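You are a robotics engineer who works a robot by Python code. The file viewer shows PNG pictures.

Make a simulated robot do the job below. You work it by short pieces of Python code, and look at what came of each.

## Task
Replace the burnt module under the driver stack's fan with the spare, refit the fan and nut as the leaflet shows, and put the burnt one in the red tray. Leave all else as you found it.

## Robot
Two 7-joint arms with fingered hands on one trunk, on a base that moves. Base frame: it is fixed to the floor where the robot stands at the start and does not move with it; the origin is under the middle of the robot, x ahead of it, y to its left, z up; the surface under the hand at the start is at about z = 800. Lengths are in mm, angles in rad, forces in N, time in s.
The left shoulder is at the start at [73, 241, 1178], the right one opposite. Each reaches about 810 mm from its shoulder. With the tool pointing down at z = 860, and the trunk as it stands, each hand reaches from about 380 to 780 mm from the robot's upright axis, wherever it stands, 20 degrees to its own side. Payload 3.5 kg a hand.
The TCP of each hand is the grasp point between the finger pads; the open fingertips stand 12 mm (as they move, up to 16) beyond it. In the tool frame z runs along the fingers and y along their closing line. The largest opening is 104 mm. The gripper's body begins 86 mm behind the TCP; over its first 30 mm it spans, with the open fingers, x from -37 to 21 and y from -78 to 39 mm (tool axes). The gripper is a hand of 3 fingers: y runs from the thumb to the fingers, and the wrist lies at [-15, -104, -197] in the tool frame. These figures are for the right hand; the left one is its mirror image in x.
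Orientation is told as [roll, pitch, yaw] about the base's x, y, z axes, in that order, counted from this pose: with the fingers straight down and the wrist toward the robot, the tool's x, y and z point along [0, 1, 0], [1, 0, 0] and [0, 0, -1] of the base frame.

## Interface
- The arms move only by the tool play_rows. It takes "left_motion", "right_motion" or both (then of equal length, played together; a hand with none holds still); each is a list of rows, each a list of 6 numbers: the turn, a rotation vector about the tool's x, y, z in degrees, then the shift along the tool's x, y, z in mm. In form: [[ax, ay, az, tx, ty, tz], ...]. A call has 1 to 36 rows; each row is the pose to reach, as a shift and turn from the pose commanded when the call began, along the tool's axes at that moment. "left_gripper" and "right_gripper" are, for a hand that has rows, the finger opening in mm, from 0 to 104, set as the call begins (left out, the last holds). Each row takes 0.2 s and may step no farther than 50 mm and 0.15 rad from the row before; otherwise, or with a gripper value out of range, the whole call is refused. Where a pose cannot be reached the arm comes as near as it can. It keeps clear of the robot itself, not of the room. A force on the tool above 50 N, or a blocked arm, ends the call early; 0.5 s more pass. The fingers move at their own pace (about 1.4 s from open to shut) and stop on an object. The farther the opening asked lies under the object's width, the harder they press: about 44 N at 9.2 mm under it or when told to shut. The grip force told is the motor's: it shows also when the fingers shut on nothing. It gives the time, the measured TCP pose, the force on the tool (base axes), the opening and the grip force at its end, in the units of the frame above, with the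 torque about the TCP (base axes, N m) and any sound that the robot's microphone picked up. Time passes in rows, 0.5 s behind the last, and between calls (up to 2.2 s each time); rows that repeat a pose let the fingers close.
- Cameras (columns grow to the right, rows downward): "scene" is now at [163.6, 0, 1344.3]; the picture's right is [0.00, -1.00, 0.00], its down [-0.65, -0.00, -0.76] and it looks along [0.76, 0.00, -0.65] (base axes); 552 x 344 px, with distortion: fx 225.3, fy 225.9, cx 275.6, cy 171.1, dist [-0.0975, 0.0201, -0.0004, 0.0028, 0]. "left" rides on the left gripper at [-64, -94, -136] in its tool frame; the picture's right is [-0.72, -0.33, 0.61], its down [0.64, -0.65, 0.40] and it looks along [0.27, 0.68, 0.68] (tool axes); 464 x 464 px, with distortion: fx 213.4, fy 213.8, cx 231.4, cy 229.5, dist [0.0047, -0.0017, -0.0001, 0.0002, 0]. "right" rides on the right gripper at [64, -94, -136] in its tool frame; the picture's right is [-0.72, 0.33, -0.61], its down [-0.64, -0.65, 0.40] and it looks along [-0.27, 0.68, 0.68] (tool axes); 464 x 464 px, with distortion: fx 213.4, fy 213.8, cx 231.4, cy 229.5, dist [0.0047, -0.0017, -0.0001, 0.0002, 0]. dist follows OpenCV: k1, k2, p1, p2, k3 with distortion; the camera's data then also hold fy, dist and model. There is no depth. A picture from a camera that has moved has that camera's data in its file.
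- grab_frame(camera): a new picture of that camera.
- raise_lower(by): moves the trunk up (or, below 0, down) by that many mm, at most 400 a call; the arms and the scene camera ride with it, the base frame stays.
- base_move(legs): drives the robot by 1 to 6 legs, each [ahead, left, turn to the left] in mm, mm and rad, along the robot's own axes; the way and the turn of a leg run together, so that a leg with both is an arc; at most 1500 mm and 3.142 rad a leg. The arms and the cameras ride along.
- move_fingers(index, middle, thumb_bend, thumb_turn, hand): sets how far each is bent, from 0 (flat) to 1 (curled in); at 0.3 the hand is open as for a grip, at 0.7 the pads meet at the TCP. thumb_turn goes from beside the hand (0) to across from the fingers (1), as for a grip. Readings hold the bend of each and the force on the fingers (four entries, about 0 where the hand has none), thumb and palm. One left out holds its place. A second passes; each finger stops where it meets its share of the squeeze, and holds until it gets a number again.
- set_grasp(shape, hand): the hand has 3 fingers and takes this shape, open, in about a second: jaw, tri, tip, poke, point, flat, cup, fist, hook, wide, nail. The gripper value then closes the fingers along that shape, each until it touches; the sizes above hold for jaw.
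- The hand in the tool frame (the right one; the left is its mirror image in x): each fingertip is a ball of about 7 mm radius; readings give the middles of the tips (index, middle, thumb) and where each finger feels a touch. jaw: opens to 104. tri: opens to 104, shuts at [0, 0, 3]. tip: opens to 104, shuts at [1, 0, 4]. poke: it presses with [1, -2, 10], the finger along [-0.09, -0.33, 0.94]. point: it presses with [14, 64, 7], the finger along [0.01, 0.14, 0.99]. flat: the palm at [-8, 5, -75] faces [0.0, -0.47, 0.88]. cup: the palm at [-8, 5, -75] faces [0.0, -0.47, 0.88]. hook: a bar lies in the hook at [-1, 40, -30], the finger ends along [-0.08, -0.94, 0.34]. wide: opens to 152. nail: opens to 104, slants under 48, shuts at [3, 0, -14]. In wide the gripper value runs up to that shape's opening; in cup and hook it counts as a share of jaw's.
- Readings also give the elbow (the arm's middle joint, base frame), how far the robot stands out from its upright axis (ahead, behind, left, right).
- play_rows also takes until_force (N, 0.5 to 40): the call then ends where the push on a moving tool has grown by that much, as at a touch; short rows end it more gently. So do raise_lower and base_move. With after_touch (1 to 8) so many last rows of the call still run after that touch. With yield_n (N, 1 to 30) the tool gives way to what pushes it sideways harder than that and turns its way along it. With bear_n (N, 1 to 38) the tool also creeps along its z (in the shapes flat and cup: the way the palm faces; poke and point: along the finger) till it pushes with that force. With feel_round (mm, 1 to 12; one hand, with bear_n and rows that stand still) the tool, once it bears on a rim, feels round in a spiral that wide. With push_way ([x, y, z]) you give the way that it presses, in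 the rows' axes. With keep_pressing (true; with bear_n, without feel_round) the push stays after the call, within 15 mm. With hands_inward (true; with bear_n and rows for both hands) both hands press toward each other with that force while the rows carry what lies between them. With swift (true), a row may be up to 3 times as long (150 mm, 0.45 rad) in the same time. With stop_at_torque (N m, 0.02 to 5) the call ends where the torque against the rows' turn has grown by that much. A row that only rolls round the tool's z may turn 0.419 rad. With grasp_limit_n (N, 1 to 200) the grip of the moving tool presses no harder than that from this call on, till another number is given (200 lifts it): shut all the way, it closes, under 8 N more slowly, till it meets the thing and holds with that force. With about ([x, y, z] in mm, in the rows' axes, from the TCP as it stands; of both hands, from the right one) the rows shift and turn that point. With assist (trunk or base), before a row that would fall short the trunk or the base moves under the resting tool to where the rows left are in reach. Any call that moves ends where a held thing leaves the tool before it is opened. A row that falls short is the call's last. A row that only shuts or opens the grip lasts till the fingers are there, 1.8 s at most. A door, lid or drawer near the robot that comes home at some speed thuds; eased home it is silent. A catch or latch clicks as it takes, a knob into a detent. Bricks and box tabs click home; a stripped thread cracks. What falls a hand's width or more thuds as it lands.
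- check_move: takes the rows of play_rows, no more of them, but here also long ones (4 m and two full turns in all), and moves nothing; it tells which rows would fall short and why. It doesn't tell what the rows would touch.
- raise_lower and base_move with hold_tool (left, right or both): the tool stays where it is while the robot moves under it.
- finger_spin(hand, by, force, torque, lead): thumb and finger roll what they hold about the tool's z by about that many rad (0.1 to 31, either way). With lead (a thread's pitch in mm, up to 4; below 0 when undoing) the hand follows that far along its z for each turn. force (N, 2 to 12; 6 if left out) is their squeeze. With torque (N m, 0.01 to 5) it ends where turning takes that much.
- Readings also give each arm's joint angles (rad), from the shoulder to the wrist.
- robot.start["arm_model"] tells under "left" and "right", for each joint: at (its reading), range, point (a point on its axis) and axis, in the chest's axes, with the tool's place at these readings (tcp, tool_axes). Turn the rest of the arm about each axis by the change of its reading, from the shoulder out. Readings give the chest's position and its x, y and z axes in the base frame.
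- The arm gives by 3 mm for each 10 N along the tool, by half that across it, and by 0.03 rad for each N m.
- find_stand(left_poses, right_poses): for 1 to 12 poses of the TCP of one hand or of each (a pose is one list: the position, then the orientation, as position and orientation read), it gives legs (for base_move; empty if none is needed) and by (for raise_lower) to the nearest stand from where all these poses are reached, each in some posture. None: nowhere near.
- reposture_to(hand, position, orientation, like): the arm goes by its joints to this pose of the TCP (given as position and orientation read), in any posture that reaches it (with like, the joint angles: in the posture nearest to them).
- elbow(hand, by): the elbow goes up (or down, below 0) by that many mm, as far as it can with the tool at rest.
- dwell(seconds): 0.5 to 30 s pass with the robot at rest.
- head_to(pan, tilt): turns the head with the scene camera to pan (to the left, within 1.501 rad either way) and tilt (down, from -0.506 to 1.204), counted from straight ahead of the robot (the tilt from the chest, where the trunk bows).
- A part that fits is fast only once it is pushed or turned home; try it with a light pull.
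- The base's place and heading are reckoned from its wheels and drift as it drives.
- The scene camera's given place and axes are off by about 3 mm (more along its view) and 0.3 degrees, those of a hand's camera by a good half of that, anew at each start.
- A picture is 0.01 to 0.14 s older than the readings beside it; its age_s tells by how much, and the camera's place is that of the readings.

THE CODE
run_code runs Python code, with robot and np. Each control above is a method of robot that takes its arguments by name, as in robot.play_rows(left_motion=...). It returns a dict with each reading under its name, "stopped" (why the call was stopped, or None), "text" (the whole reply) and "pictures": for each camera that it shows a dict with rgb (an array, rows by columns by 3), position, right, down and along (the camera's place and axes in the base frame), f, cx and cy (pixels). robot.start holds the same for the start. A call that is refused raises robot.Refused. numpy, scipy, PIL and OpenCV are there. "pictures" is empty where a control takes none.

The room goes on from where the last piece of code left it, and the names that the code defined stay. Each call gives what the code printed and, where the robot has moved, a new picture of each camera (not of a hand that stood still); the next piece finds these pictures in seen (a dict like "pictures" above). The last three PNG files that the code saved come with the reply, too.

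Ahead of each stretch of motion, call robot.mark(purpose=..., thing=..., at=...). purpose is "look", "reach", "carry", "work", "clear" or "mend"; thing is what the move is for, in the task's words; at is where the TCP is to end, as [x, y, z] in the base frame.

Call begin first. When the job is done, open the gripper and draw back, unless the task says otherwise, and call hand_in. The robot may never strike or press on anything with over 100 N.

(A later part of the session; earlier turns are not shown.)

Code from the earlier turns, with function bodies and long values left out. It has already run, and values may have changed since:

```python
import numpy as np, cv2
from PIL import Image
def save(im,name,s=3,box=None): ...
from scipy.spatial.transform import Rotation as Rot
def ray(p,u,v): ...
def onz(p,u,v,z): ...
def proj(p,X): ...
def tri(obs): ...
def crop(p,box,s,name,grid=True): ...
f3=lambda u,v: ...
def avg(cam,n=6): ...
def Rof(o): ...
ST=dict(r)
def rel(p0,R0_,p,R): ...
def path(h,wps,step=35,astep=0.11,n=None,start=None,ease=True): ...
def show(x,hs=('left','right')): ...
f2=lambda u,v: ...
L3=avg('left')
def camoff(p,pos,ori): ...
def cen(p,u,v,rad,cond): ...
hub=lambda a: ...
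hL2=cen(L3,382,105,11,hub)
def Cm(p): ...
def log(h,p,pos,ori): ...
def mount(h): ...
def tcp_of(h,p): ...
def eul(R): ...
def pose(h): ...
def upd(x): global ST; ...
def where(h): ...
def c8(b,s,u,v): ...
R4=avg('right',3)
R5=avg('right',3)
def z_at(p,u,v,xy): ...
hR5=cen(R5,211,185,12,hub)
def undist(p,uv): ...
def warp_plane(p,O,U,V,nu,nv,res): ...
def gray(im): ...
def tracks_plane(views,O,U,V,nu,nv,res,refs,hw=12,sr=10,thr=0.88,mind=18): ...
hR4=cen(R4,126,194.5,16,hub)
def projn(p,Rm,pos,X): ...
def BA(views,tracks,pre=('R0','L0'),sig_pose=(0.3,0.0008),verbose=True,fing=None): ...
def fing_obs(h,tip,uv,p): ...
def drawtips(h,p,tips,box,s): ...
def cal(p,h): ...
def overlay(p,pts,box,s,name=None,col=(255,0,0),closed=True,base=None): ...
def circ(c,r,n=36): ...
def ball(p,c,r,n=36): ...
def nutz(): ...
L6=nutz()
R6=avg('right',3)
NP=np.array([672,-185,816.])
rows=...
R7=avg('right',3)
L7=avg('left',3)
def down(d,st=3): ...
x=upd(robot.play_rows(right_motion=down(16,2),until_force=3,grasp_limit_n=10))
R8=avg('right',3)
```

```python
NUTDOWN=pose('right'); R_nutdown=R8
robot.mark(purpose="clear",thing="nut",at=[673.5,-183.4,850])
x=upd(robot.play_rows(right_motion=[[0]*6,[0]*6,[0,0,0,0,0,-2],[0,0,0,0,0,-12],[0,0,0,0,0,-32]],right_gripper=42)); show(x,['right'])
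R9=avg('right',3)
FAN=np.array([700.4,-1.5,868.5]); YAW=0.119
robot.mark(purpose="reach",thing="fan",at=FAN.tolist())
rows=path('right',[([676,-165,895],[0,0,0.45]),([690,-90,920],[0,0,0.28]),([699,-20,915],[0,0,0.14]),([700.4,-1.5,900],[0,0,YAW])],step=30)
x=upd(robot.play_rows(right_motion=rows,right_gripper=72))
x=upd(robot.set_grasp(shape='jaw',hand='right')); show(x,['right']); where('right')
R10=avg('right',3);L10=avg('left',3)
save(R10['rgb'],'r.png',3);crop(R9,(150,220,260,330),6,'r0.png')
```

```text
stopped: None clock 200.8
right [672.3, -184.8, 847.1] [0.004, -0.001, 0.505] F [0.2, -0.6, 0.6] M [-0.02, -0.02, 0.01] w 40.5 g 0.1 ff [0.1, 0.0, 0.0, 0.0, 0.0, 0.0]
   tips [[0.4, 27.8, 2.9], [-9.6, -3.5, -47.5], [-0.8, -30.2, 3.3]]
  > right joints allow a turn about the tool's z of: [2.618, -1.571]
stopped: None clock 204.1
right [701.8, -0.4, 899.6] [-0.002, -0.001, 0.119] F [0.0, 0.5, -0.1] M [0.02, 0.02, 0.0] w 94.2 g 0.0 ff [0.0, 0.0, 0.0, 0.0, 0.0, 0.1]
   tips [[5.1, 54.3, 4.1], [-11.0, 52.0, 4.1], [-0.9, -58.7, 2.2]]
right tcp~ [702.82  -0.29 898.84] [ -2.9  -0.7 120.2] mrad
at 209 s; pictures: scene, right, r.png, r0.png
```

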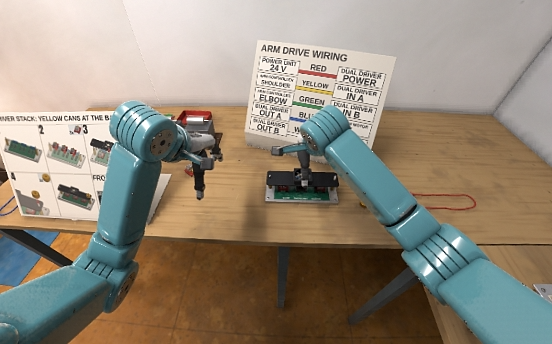

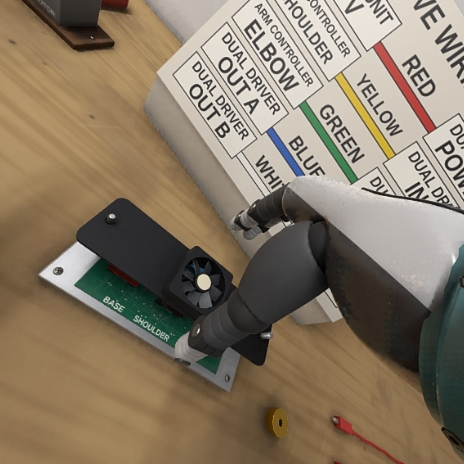

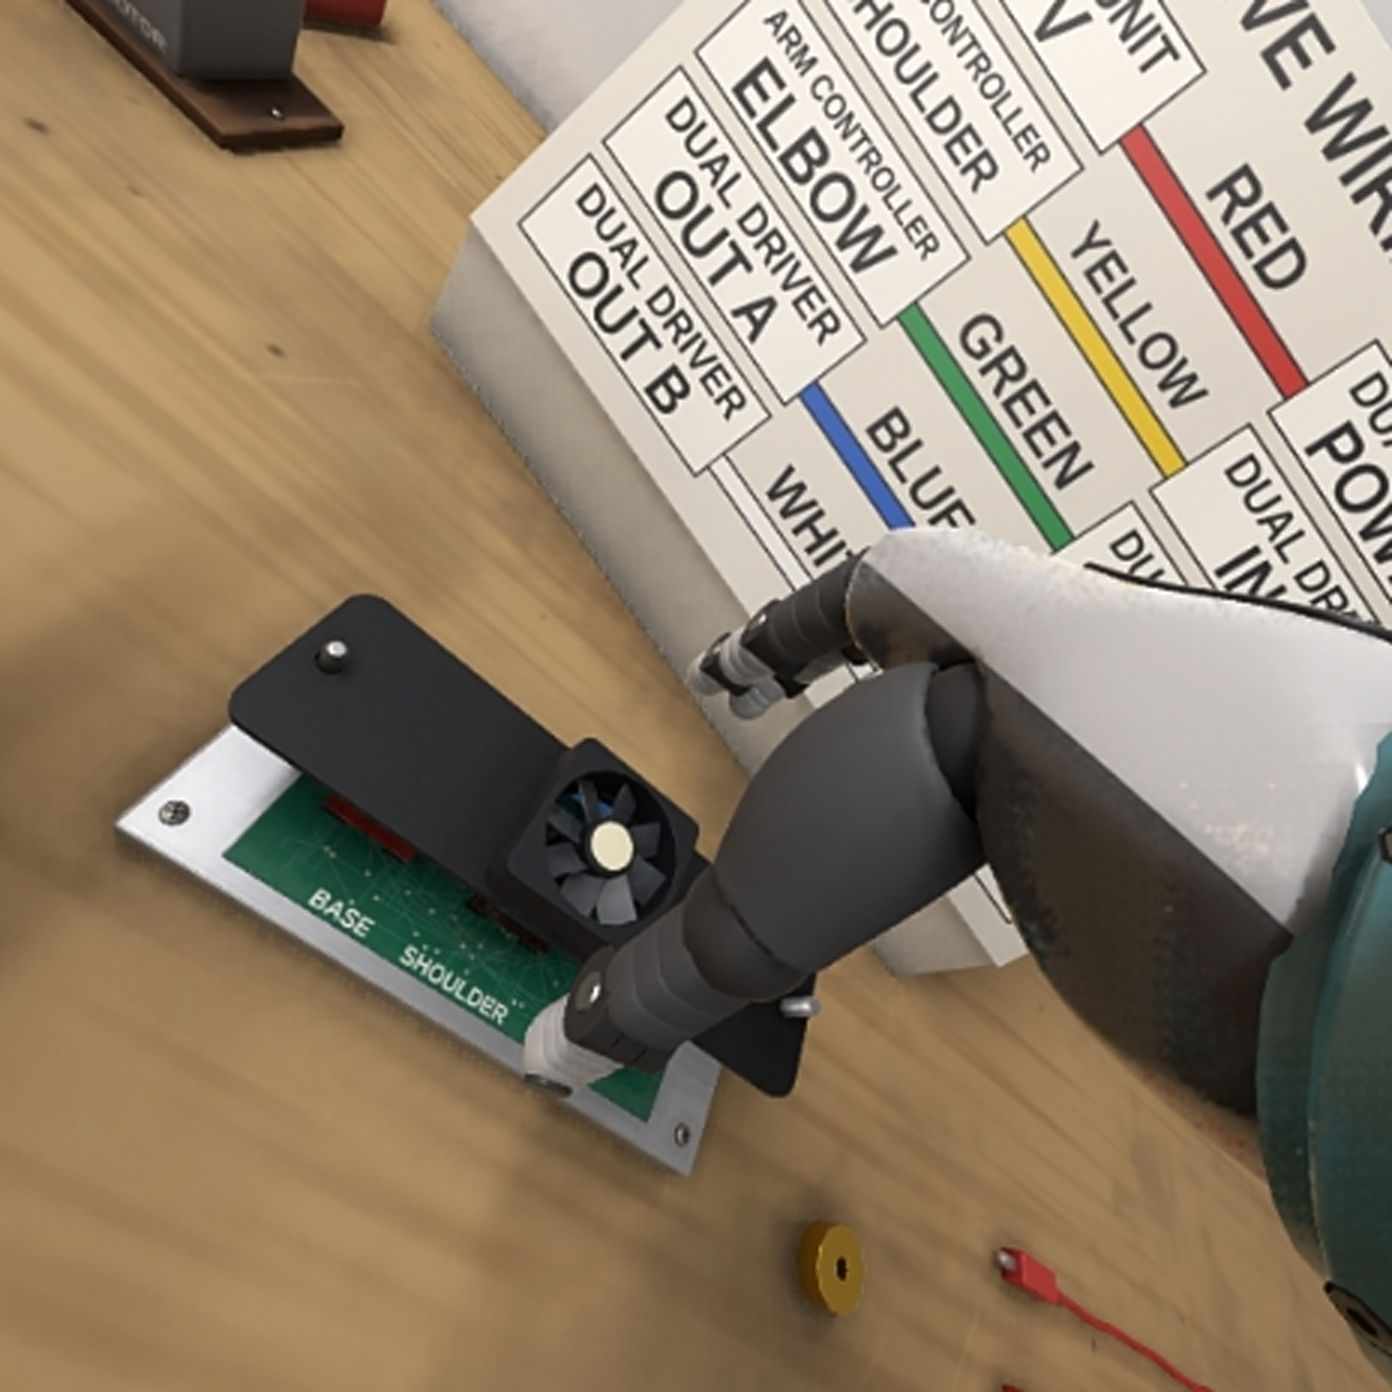

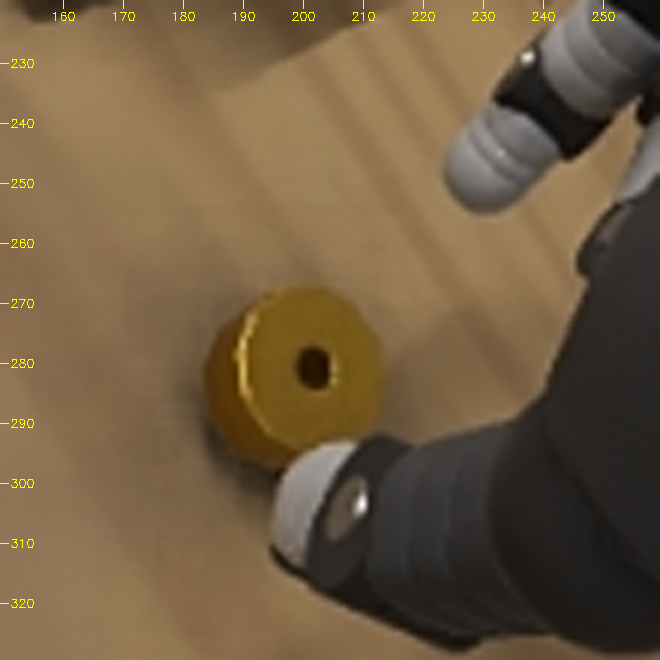

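```python
hR10=cen(R10,203.5,282,13,hub); hR7=cen(R7,172,45,11,hub); hR8=cen(R8,178,36,11,hub); print(hR10,hR7,hR8)
cR=lambda p:cal(p,'right'); cL=lambda p:cal(p,'left')
print(tri([(cR(R10),*hR10[:2]),(cL(L3),*hL2[:2])]),tri([(cR(R10),*hR10[:2]),(cR(R7),*hR7[:2])]),tri([(cR(R10),*hR10[:2]),(cR(R4),*hR4[:2]),(cR(R5),*hR5[:2]),(cR(R7),*hR7[:2])]))
a=overlay(R10,[],(95,200,130,235),14);b=overlay(R10,[],(250,318,285,353),14);c=overlay(R7,[],(210,127,245,162),14);d=overlay(L10,[],(308,153,343,188),14);e=overlay(L10,[],(429,25,464,60),14);f=overlay(R8,[],(214,121,249,156),14)
Image.fromarray(np.vstack([np.hstack([a,b,c]),np.hstack([d,e,f])])).save('t.png')
crop(R8,(85,0,255,205),6,'r0.png')
where('right')
```

```text
(np.float64(203.61363636363637), np.float64(281.48295454545456), np.int64(176)) (np.float64(171.75438596491227), np.float64(45.31578947368421), np.int64(114)) (np.float64(177.47826086956522), np.float64(35.69565217391305), np.int64(115))
(array([700.25,  -0.94, 871.24]), [0.0, 0.0]) (array([699.41,  -0.51, 871.69]), [0.5, 0.5]) (array([699.81,  -1.39, 871.14]), [0.7, 1.0, 0.7, 1.3])
right tcp~ [702.82  -0.29 898.84] [ -2.9  -0.7 120.2] mrad
at 211 s; pictures: t.png, r0.png
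```

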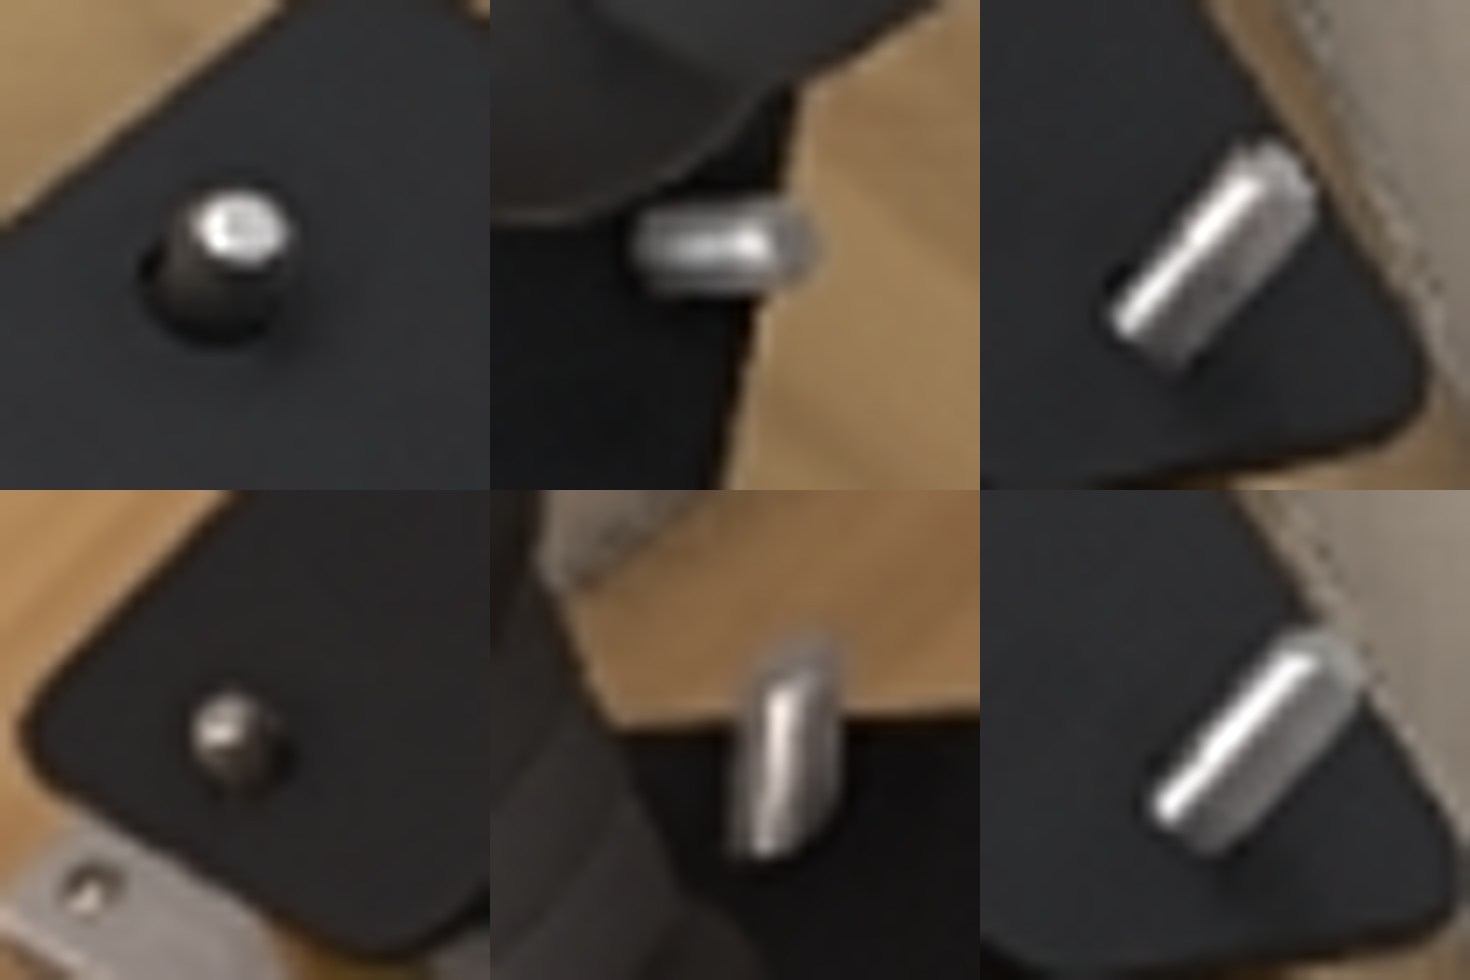

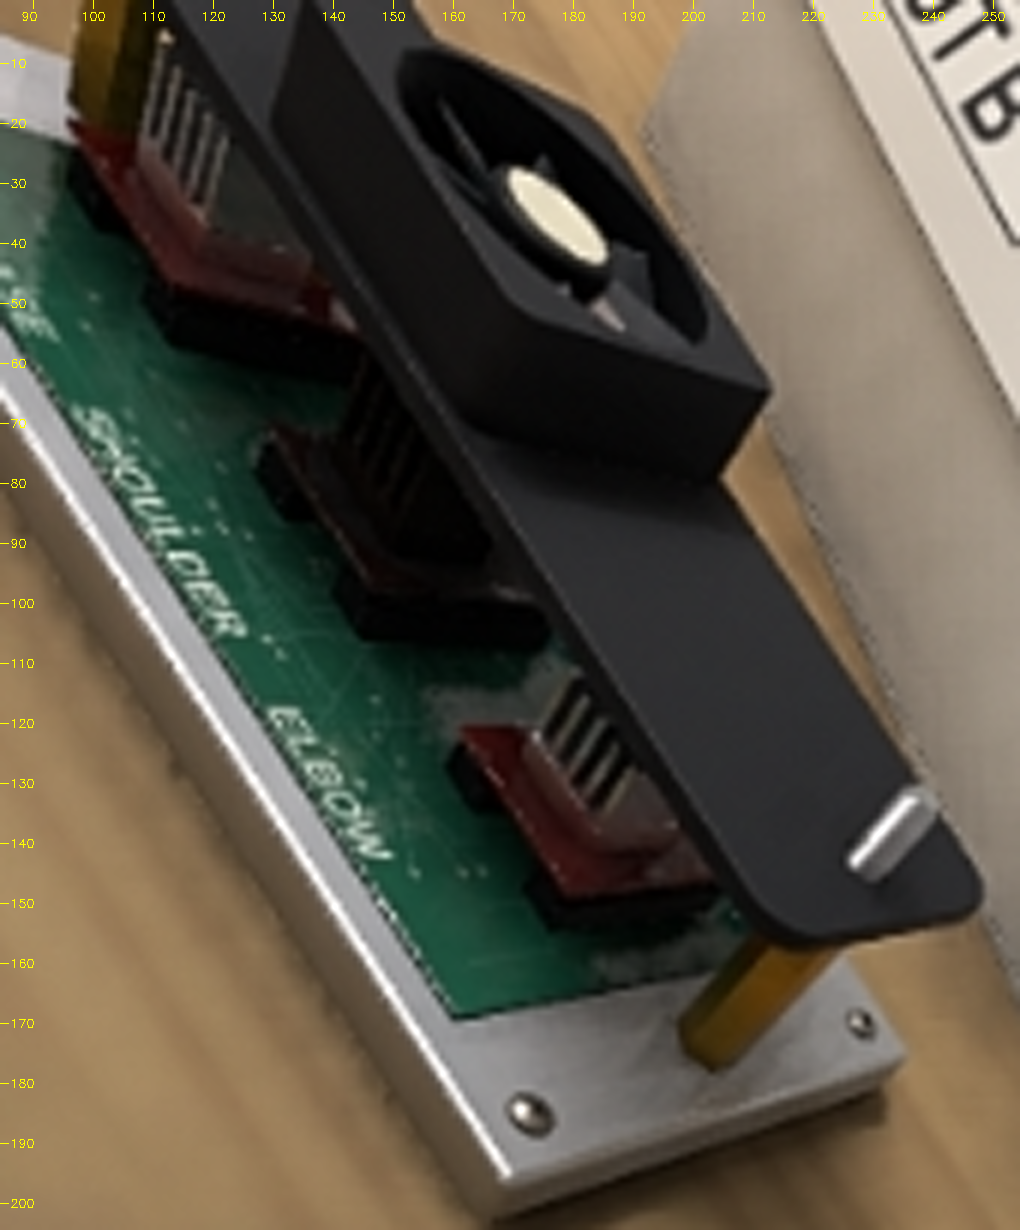

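```python
def cc(box,u,v,col=0,row=0,s=14,W=490): return (box[0]+(u-col*W+.5)/s-.5,box[1]+(v-row*W+.5)/s-.5)
print('pin top',tri([(cR(R10),*cc((95,200),243,227)),(cL(L10),*cc((308,153),228,722,0,1)),(cR(R5),203.0,128.8)]))
print('stud top',tri([(cR(R10),*cc((250,318),795,245,1)),(cR(R7),*cc((210,127),1280,175,2)),(cL(L10),*cc((429,25),803,665,1,1)),(cR(R8),*cc((214,121),1332,660,2,1))]))
print('stud base',tri([(cR(R10),*cc((250,318),665,250,1)),(cR(R7),*cc((210,127),1155,330,2)),(cL(L10),*cc((429,25),780,830,1,1)),(cR(R8),*cc((214,121),1195,818,2,1))]))
FAN=np.array([700.6,-1.2,868.3])
x=upd(robot.play_rows(right_motion=path('right',[([701,-1.1,885],[0,0,YAW]),(FAN,[0,0,YAW])],n=5),right_gripper=68)); show(x,['right']); where('right')
R11=avg('right',3);L11=avg('left',3)
crop(R11,(90,170,300,360),5,'r0.png');crop(L11,(300,0,464,225),5,'l.png')
```

```text
pin top (array([689.74,  90.28, 863.42]), [0.7, 0.4, 1.0])
stud top (array([710.41, -91.98, 869.75]), [0.3, 0.3, 0.5, 0.4])
stud base (array([711.12, -92.06, 856.25]), [0.3, 0.3, 0.2, 0.1])
stopped: None clock 215.4
right [698.4, -1.7, 866.6] [-0.002, -0.001, 0.119] F [-0.5, 0.3, -0.3] M [0.04, -0.02, 0.02] w 68.7 g 0.1 ff [0.0, 0.0, 0.0, 0.0, 0.1, 0.1]
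   tips [[6.2, 40.1, 4.1], [-10.5, 40.8, 4.0], [0.0, -40.8, 4.0]]
  > right joints allow a turn about the tool's z of: [1.047, -1.571]
right tcp~ [697.81  -1.44 867.28] [ -3.9  -0.9 120.3] mrad
at 215 s; pictures: scene, right, r0.png, l.png
```

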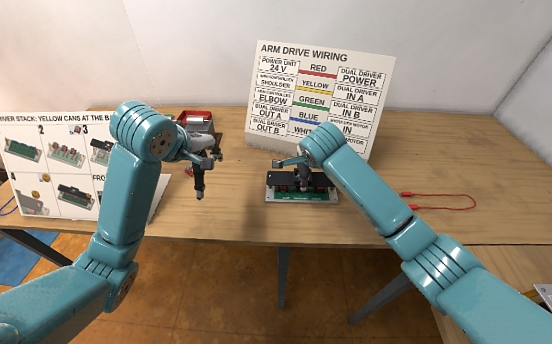

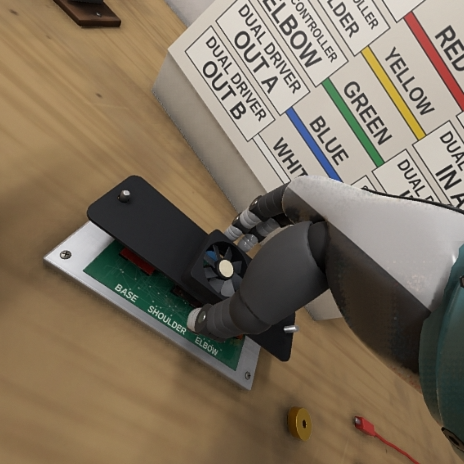

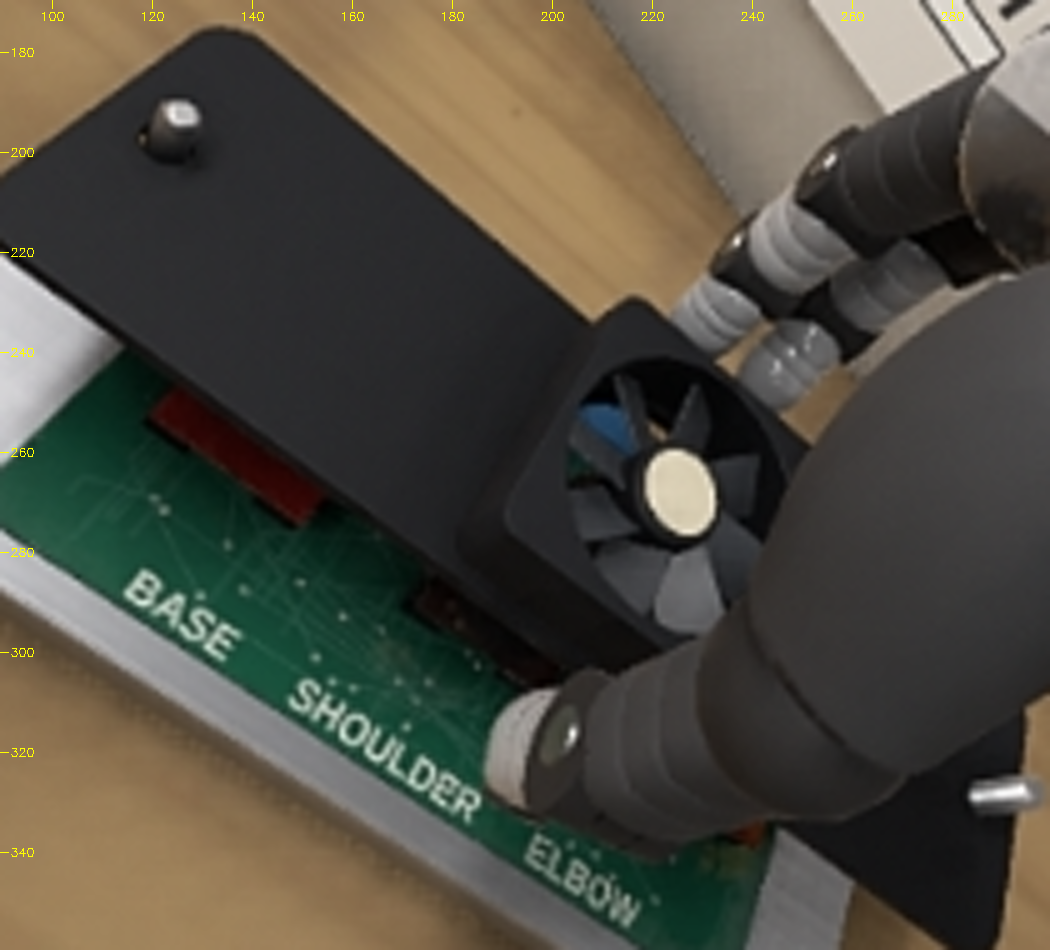

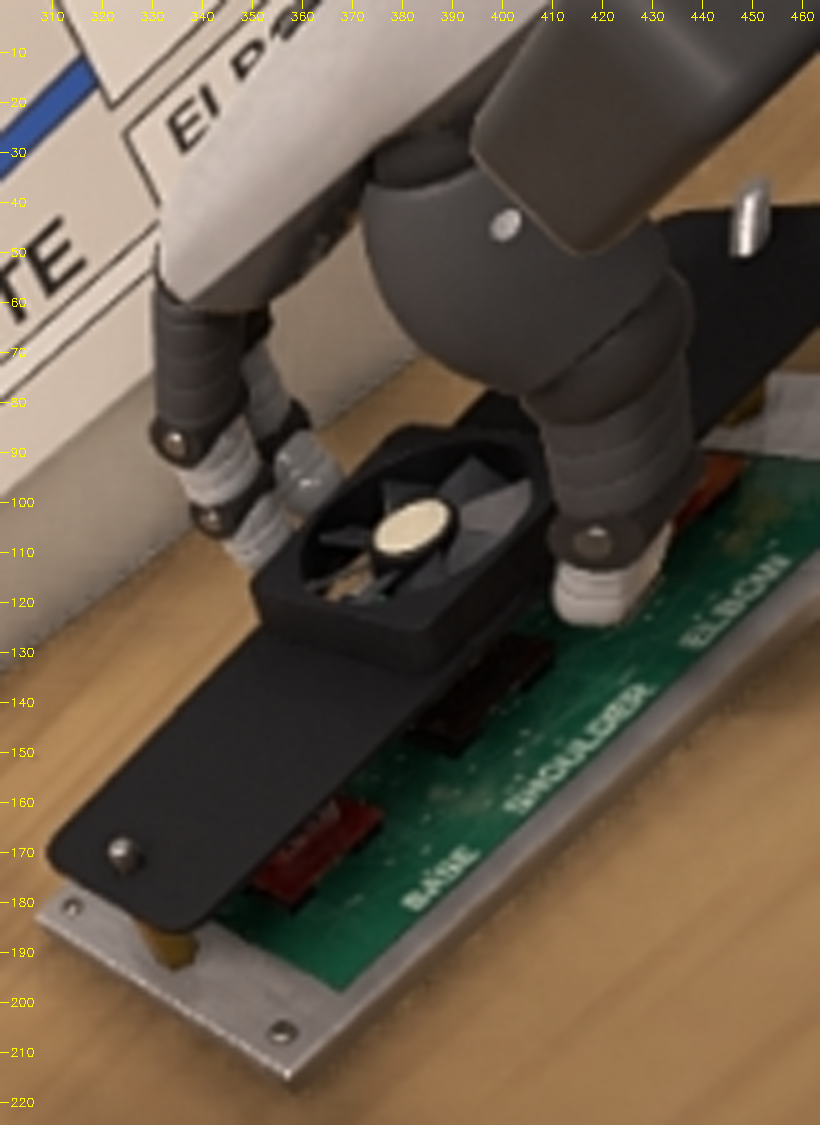

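```python
hR11=cen(R11,225.6,268.2,13,hub);print(hR11,onz(cR(R11),*hR11[:2],871.2),onz(cR(R10),*hR10[:2],871.2))
print(onz(cR(R11),*c8((90,170),5,181,113),863.4),onz(cR(R10),*cc((95,200),243,227),863.4))
print(ST['right_joint angles'],ST['chest position'],ST['chest axes'])
```

```text
(np.float64(225.63636363636363), np.float64(267.93048128342247), np.int64(187)) [698.53  -0.86 871.2 ] [700.3   -0.94 871.2 ]
[688.98  90.48 863.4 ] [690.46  90.74 863.4 ]
[0.997, 0.019, -0.846, 1.361, 0.213, -1.435, 0.717] [153.9, -1.0, 1180.5] [[0.9889, -0.0013, -0.1485], [0.0013, 1.0, 0.0], [0.1485, -0.0002, 0.9889]]
at 215 s; pictures: none, as the robot has not moved
```

```python
EST={}
def meas(h,x):
    p1,R1=tcp_of(h,robot.grab_frame(camera=h)['pictures'][h]); p2=np.array(x[h+'_position']);R2_=Rof(x[h+'_orientation'])
    return (p1+p2)/2,Rot.from_matrix([R1,R2_]).mean().as_matrix()
for h in('left','right'): EST[h]=(*meas(h,ST),0.3)
EST['right']=(np.array([699.0,-1.5,867.3]),EST['right'][1],0.3)
def pose(h): return EST[h][0].copy(),EST[h][1].copy()
def play(**k):
    x=upd(robot.play_rows(**k))
    for h in('left','right'):
        if h+'_motion' in k:
            pm,Rm=meas(h,x); p,R,v=EST[h]; row=np.array(k[h+'_motion'][-1],float)
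            pp=p+R@row[3:]
            free=x['stopped'] is None and not any(a in k for a in('bear_n','yield_n','about','assist')) and np.linalg.norm(pp-pm)<3
            if free:
                v=v+0.03+(0.002*np.linalg.norm(row[3:]))**2+(0.02*np.linalg.norm(row[:3]))**2; g=v/(v+0.3)
                Rp=R@Rot.from_rotvec(np.radians(row[:3])).as_matrix()
                EST[h]=(pp+g*(pm-pp),Rot.from_matrix([Rp,Rm]).mean([1-g,g]).as_matrix(),v*(1-g))
            else: EST[h]=(pm,Rm,0.3)
    return x
def reset(h): EST[h]=(*meas(h,ST),0.3)
def shot(h,n=3):
    """calibrated picture placed by the filtered tool pose"""
    p=avg(h,n); t,C=mount(h); P_,R=pose(h); q=dict(p); q['position']=P_+R@t; q['right'],q['down'],q['along']=(R@C).T
    q=cal(q,h); q['tcp']=(P_,R); q['raw']=p; return q
x=play(right_motion=[[0]*6]*4,right_gripper=0,grasp_limit_n=15); show(x,['right']); where('right')
R12=shot('right');L12=shot('left')
crop(R12,(90,170,300,360),5,'r0.png');crop(L12,(300,0,464,225),5,'l.png')
```

```text
stopped: None clock 217.7
right [698.9, -1.7, 866.3] [-0.002, -0.001, 0.119] F [0.0, -0.6, -0.3] M [-0.02, 0.02, -0.01] w 44.9 g 14.6 ff [9.2, 5.1, 0.1, 0.0, 14.2, 0.0]
   tips [[6.0, 30.4, 4.1], [-11.0, 30.8, 3.8], [-0.1, -29.3, 2.7]]
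  > right joints allow a turn about the tool's z of: [1.047, -1.571]
right tcp~ [698.8   -1.54 866.94] [ -2.9  -0.9 119.7] mrad
at 218 s; pictures: scene, right, r0.png, l.png
```

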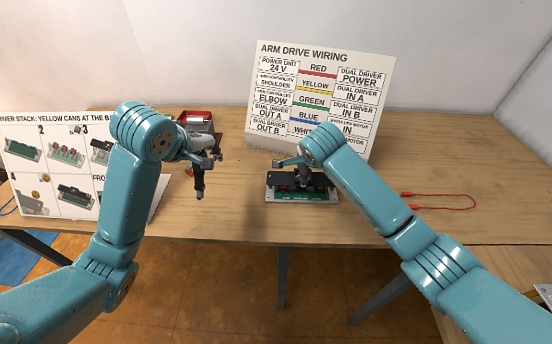

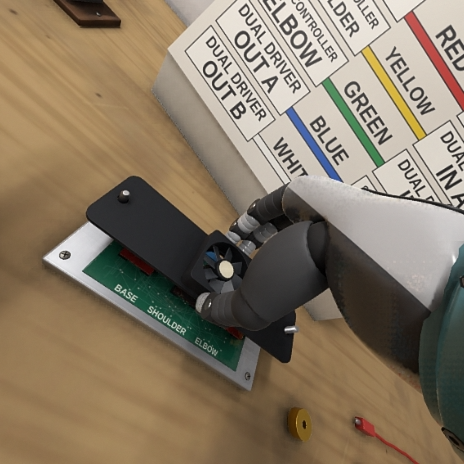

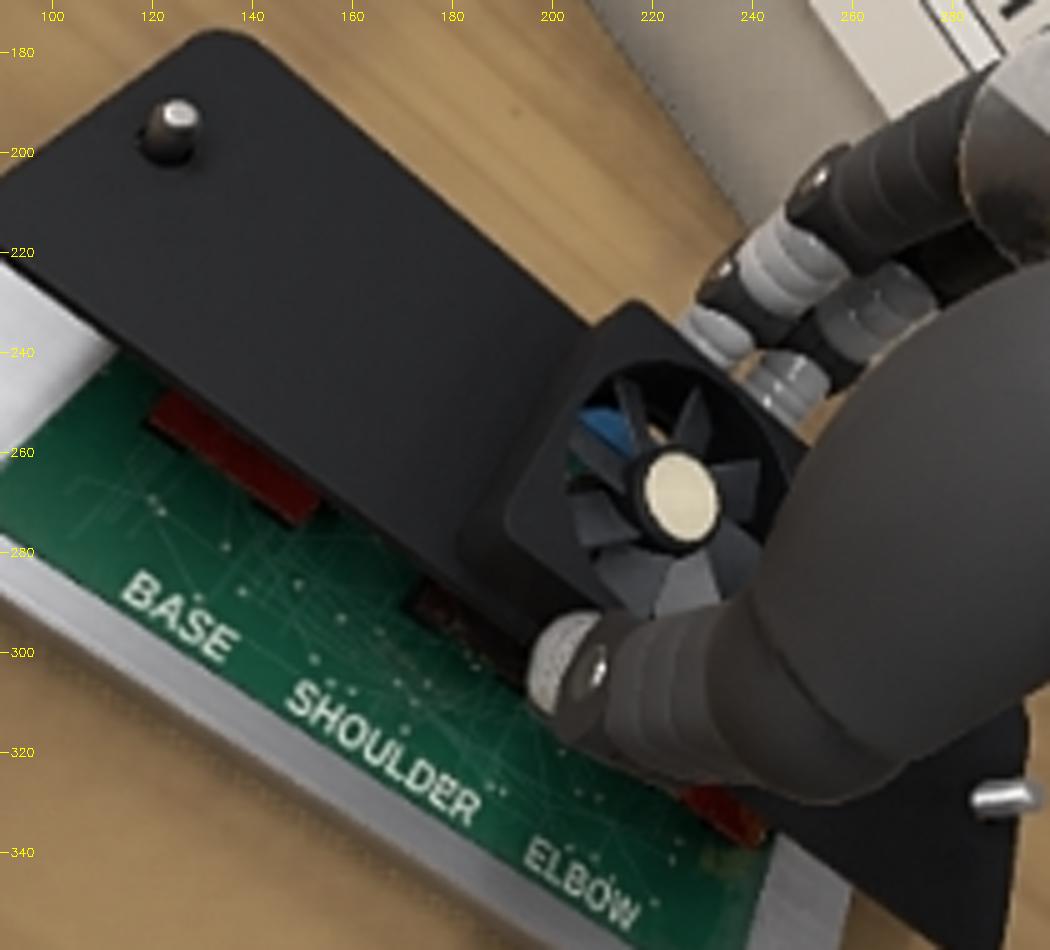

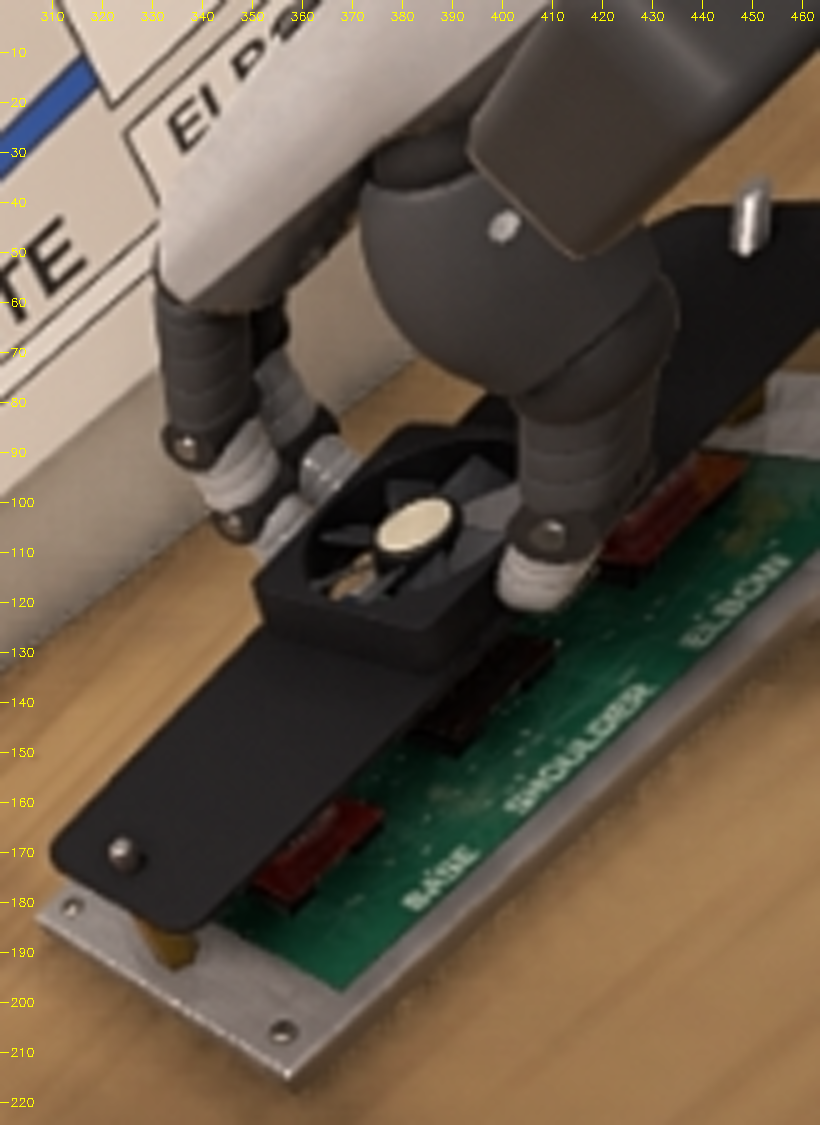

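```python
FANSEAT=pose('right'); print(FANSEAT[0],eul(FANSEAT[1]))
robot.mark(purpose="carry",thing="fan",at=[610,-250,930])
x=play(right_motion=down(-24,4),until_force=10); show(x,['right']); where('right')
FANUP=pose('right')
R13=shot('right');L13=shot('left')
crop(R13,(60,160,310,380),5,'r0.png');crop(L13,(300,0,464,225),5,'l.png')
```

```text
[698.8   -1.54 866.94] [-0.   -0.    0.12]
stopped: None clock 219.3
right [700.1, -1.6, 892.4] [-0.002, -0.001, 0.119] F [0.4, -0.3, -1.5] M [0.0, 0.01, -0.02] w 44.9 g 14.4 ff [9.4, 5.2, 0.0, 0.1, 14.4, 0.1]
   tips [[6.0, 30.4, 4.1], [-11.0, 30.8, 3.8], [-0.1, -29.3, 2.7]]
  > right joints allow a turn about the tool's z of: [1.222, -1.571]
right tcp~ [699.15  -1.52 891.44] [ -2.6  -0.9 119.7] mrad
at 219 s; pictures: scene, right, r0.png, l.png
```

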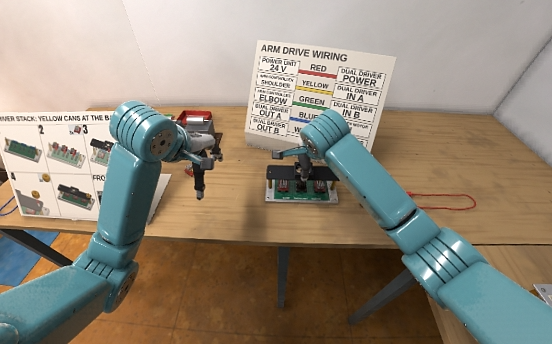

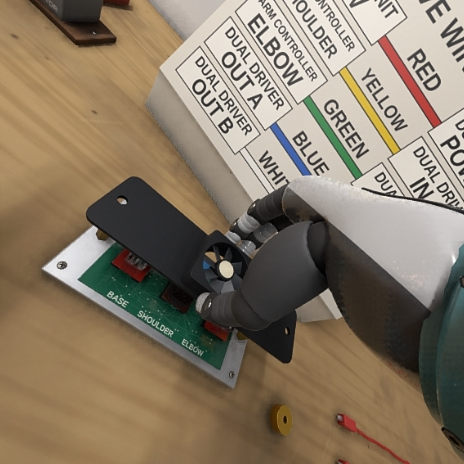

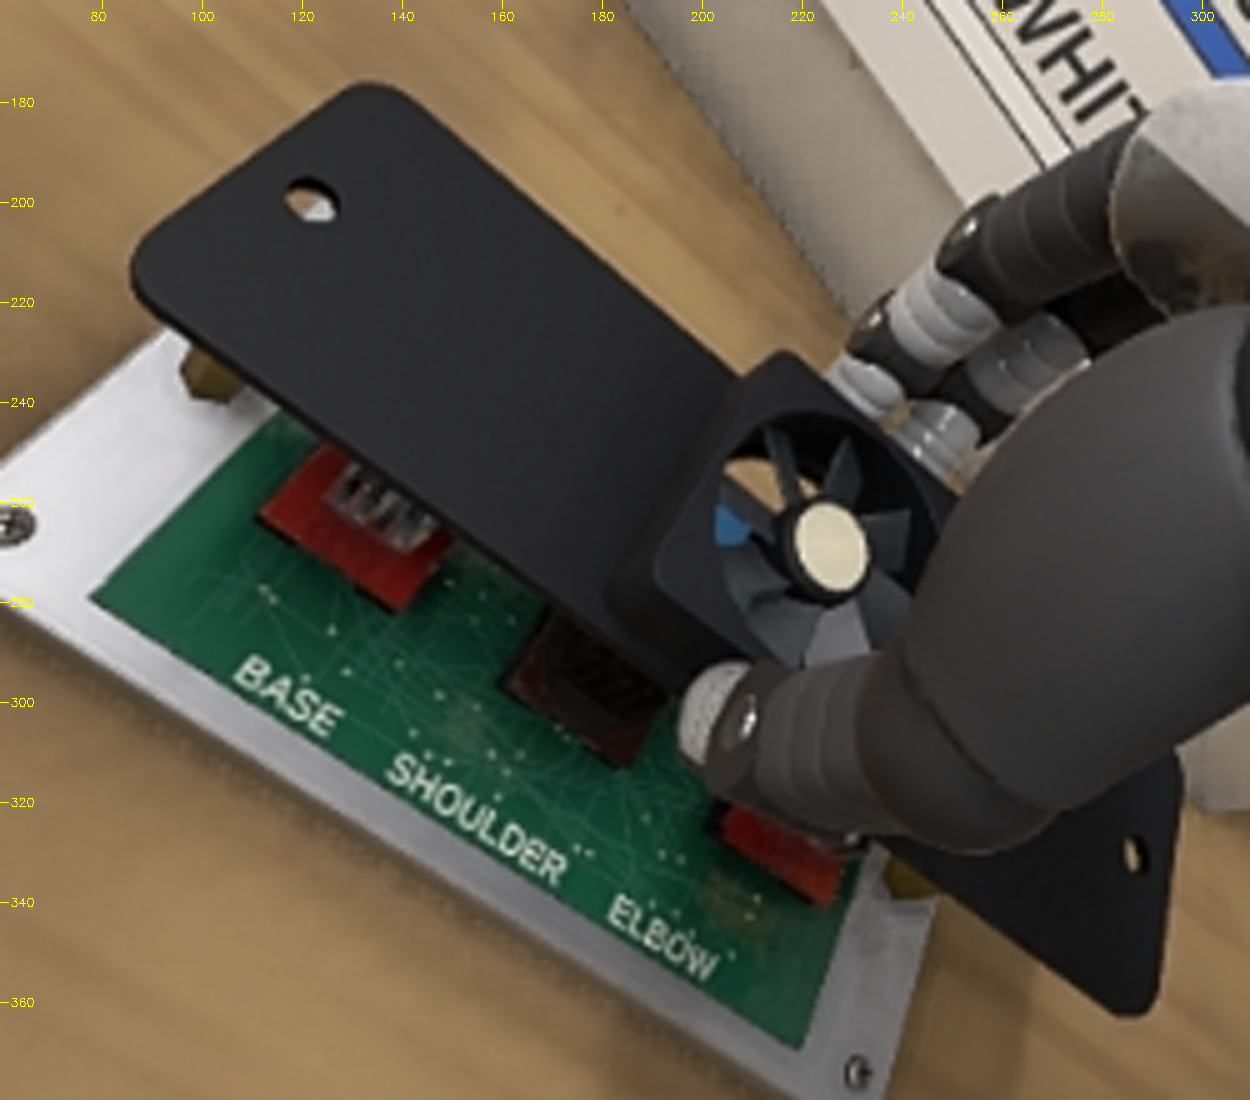

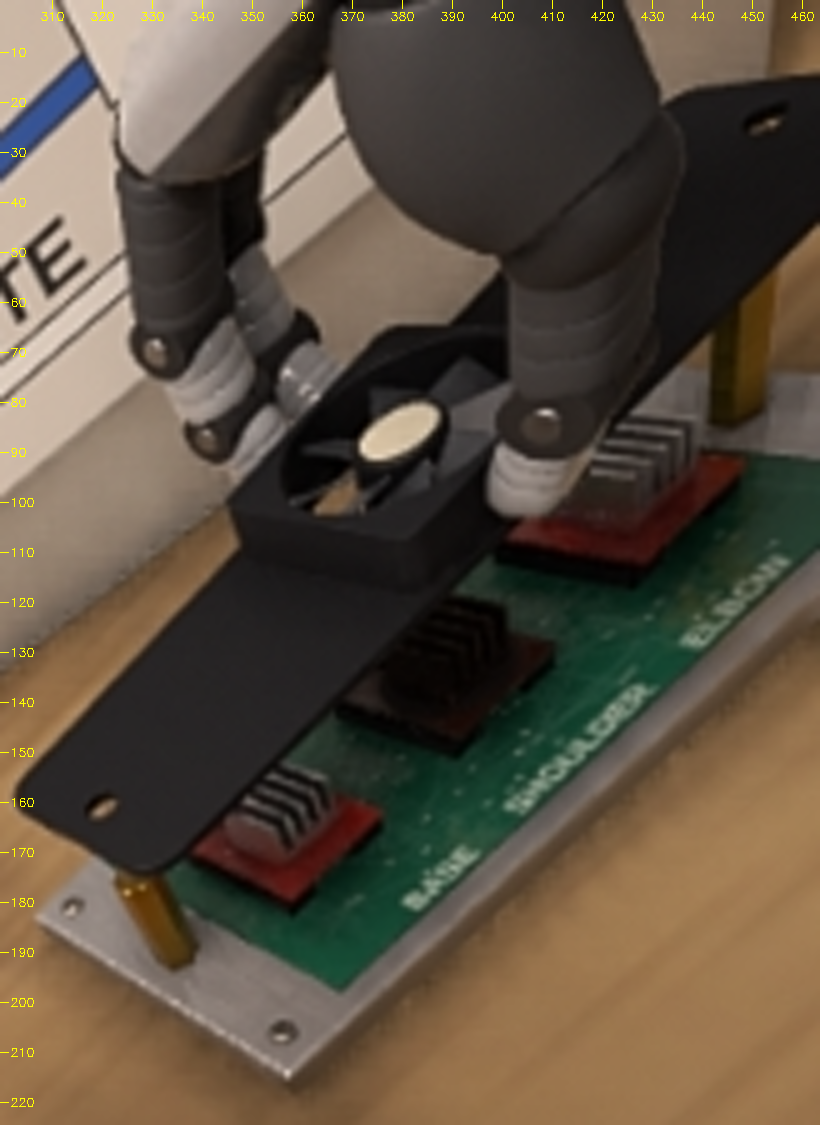

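```python
robot.mark(purpose="carry",thing="fan",at=[690,-235,900])
rows=path('right',[([697,-25,903],[0,0,0.14]),([690,-150,905],[0,0,0.4]),([690,-235,900],[0,0,0.7])],step=26)
print(len(rows),robot.check_move(right_motion=rows)['text'])
x=play(right_motion=rows); show(x,['right']); where('right')
R14=shot('right',5);L14=shot('left',5);S14=avg('scene')
save(R14['rgb'],'r0.png',3);crop(L14,(300,30,464,225),7,'l.png');crop(S14,(170,140,350,215),8,'s.png')
```

```text
12 every row is in reach
right fingertips at the last pose, as now bent (base frame): [[709.0, -209.0, 896.0], [719.0, -222.0, 896.0], [666.0, -252.0, 897.0]]
stopped: None clock 222.1
right [689.6, -234.0, 900.8] [0.002, -0.004, 0.694] F [0.1, -0.1, -0.2] M [0.02, 0.0, -0.03] w 44.9 g 15.0 ff [9.3, 5.1, 0.1, 0.0, 14.4, 0.0]
   tips [[6.0, 30.4, 4.1], [-11.0, 30.8, 3.8], [-0.1, -29.3, 2.7]]
  > right joints allow a turn about the tool's z of: [1.745, -1.222]
right tcp~ [ 689.42 -234.43  900.32] [  2.1  -2.4 695.2] mrad
at 222 s; pictures: scene, right, r0.png, l.png, s.png
```

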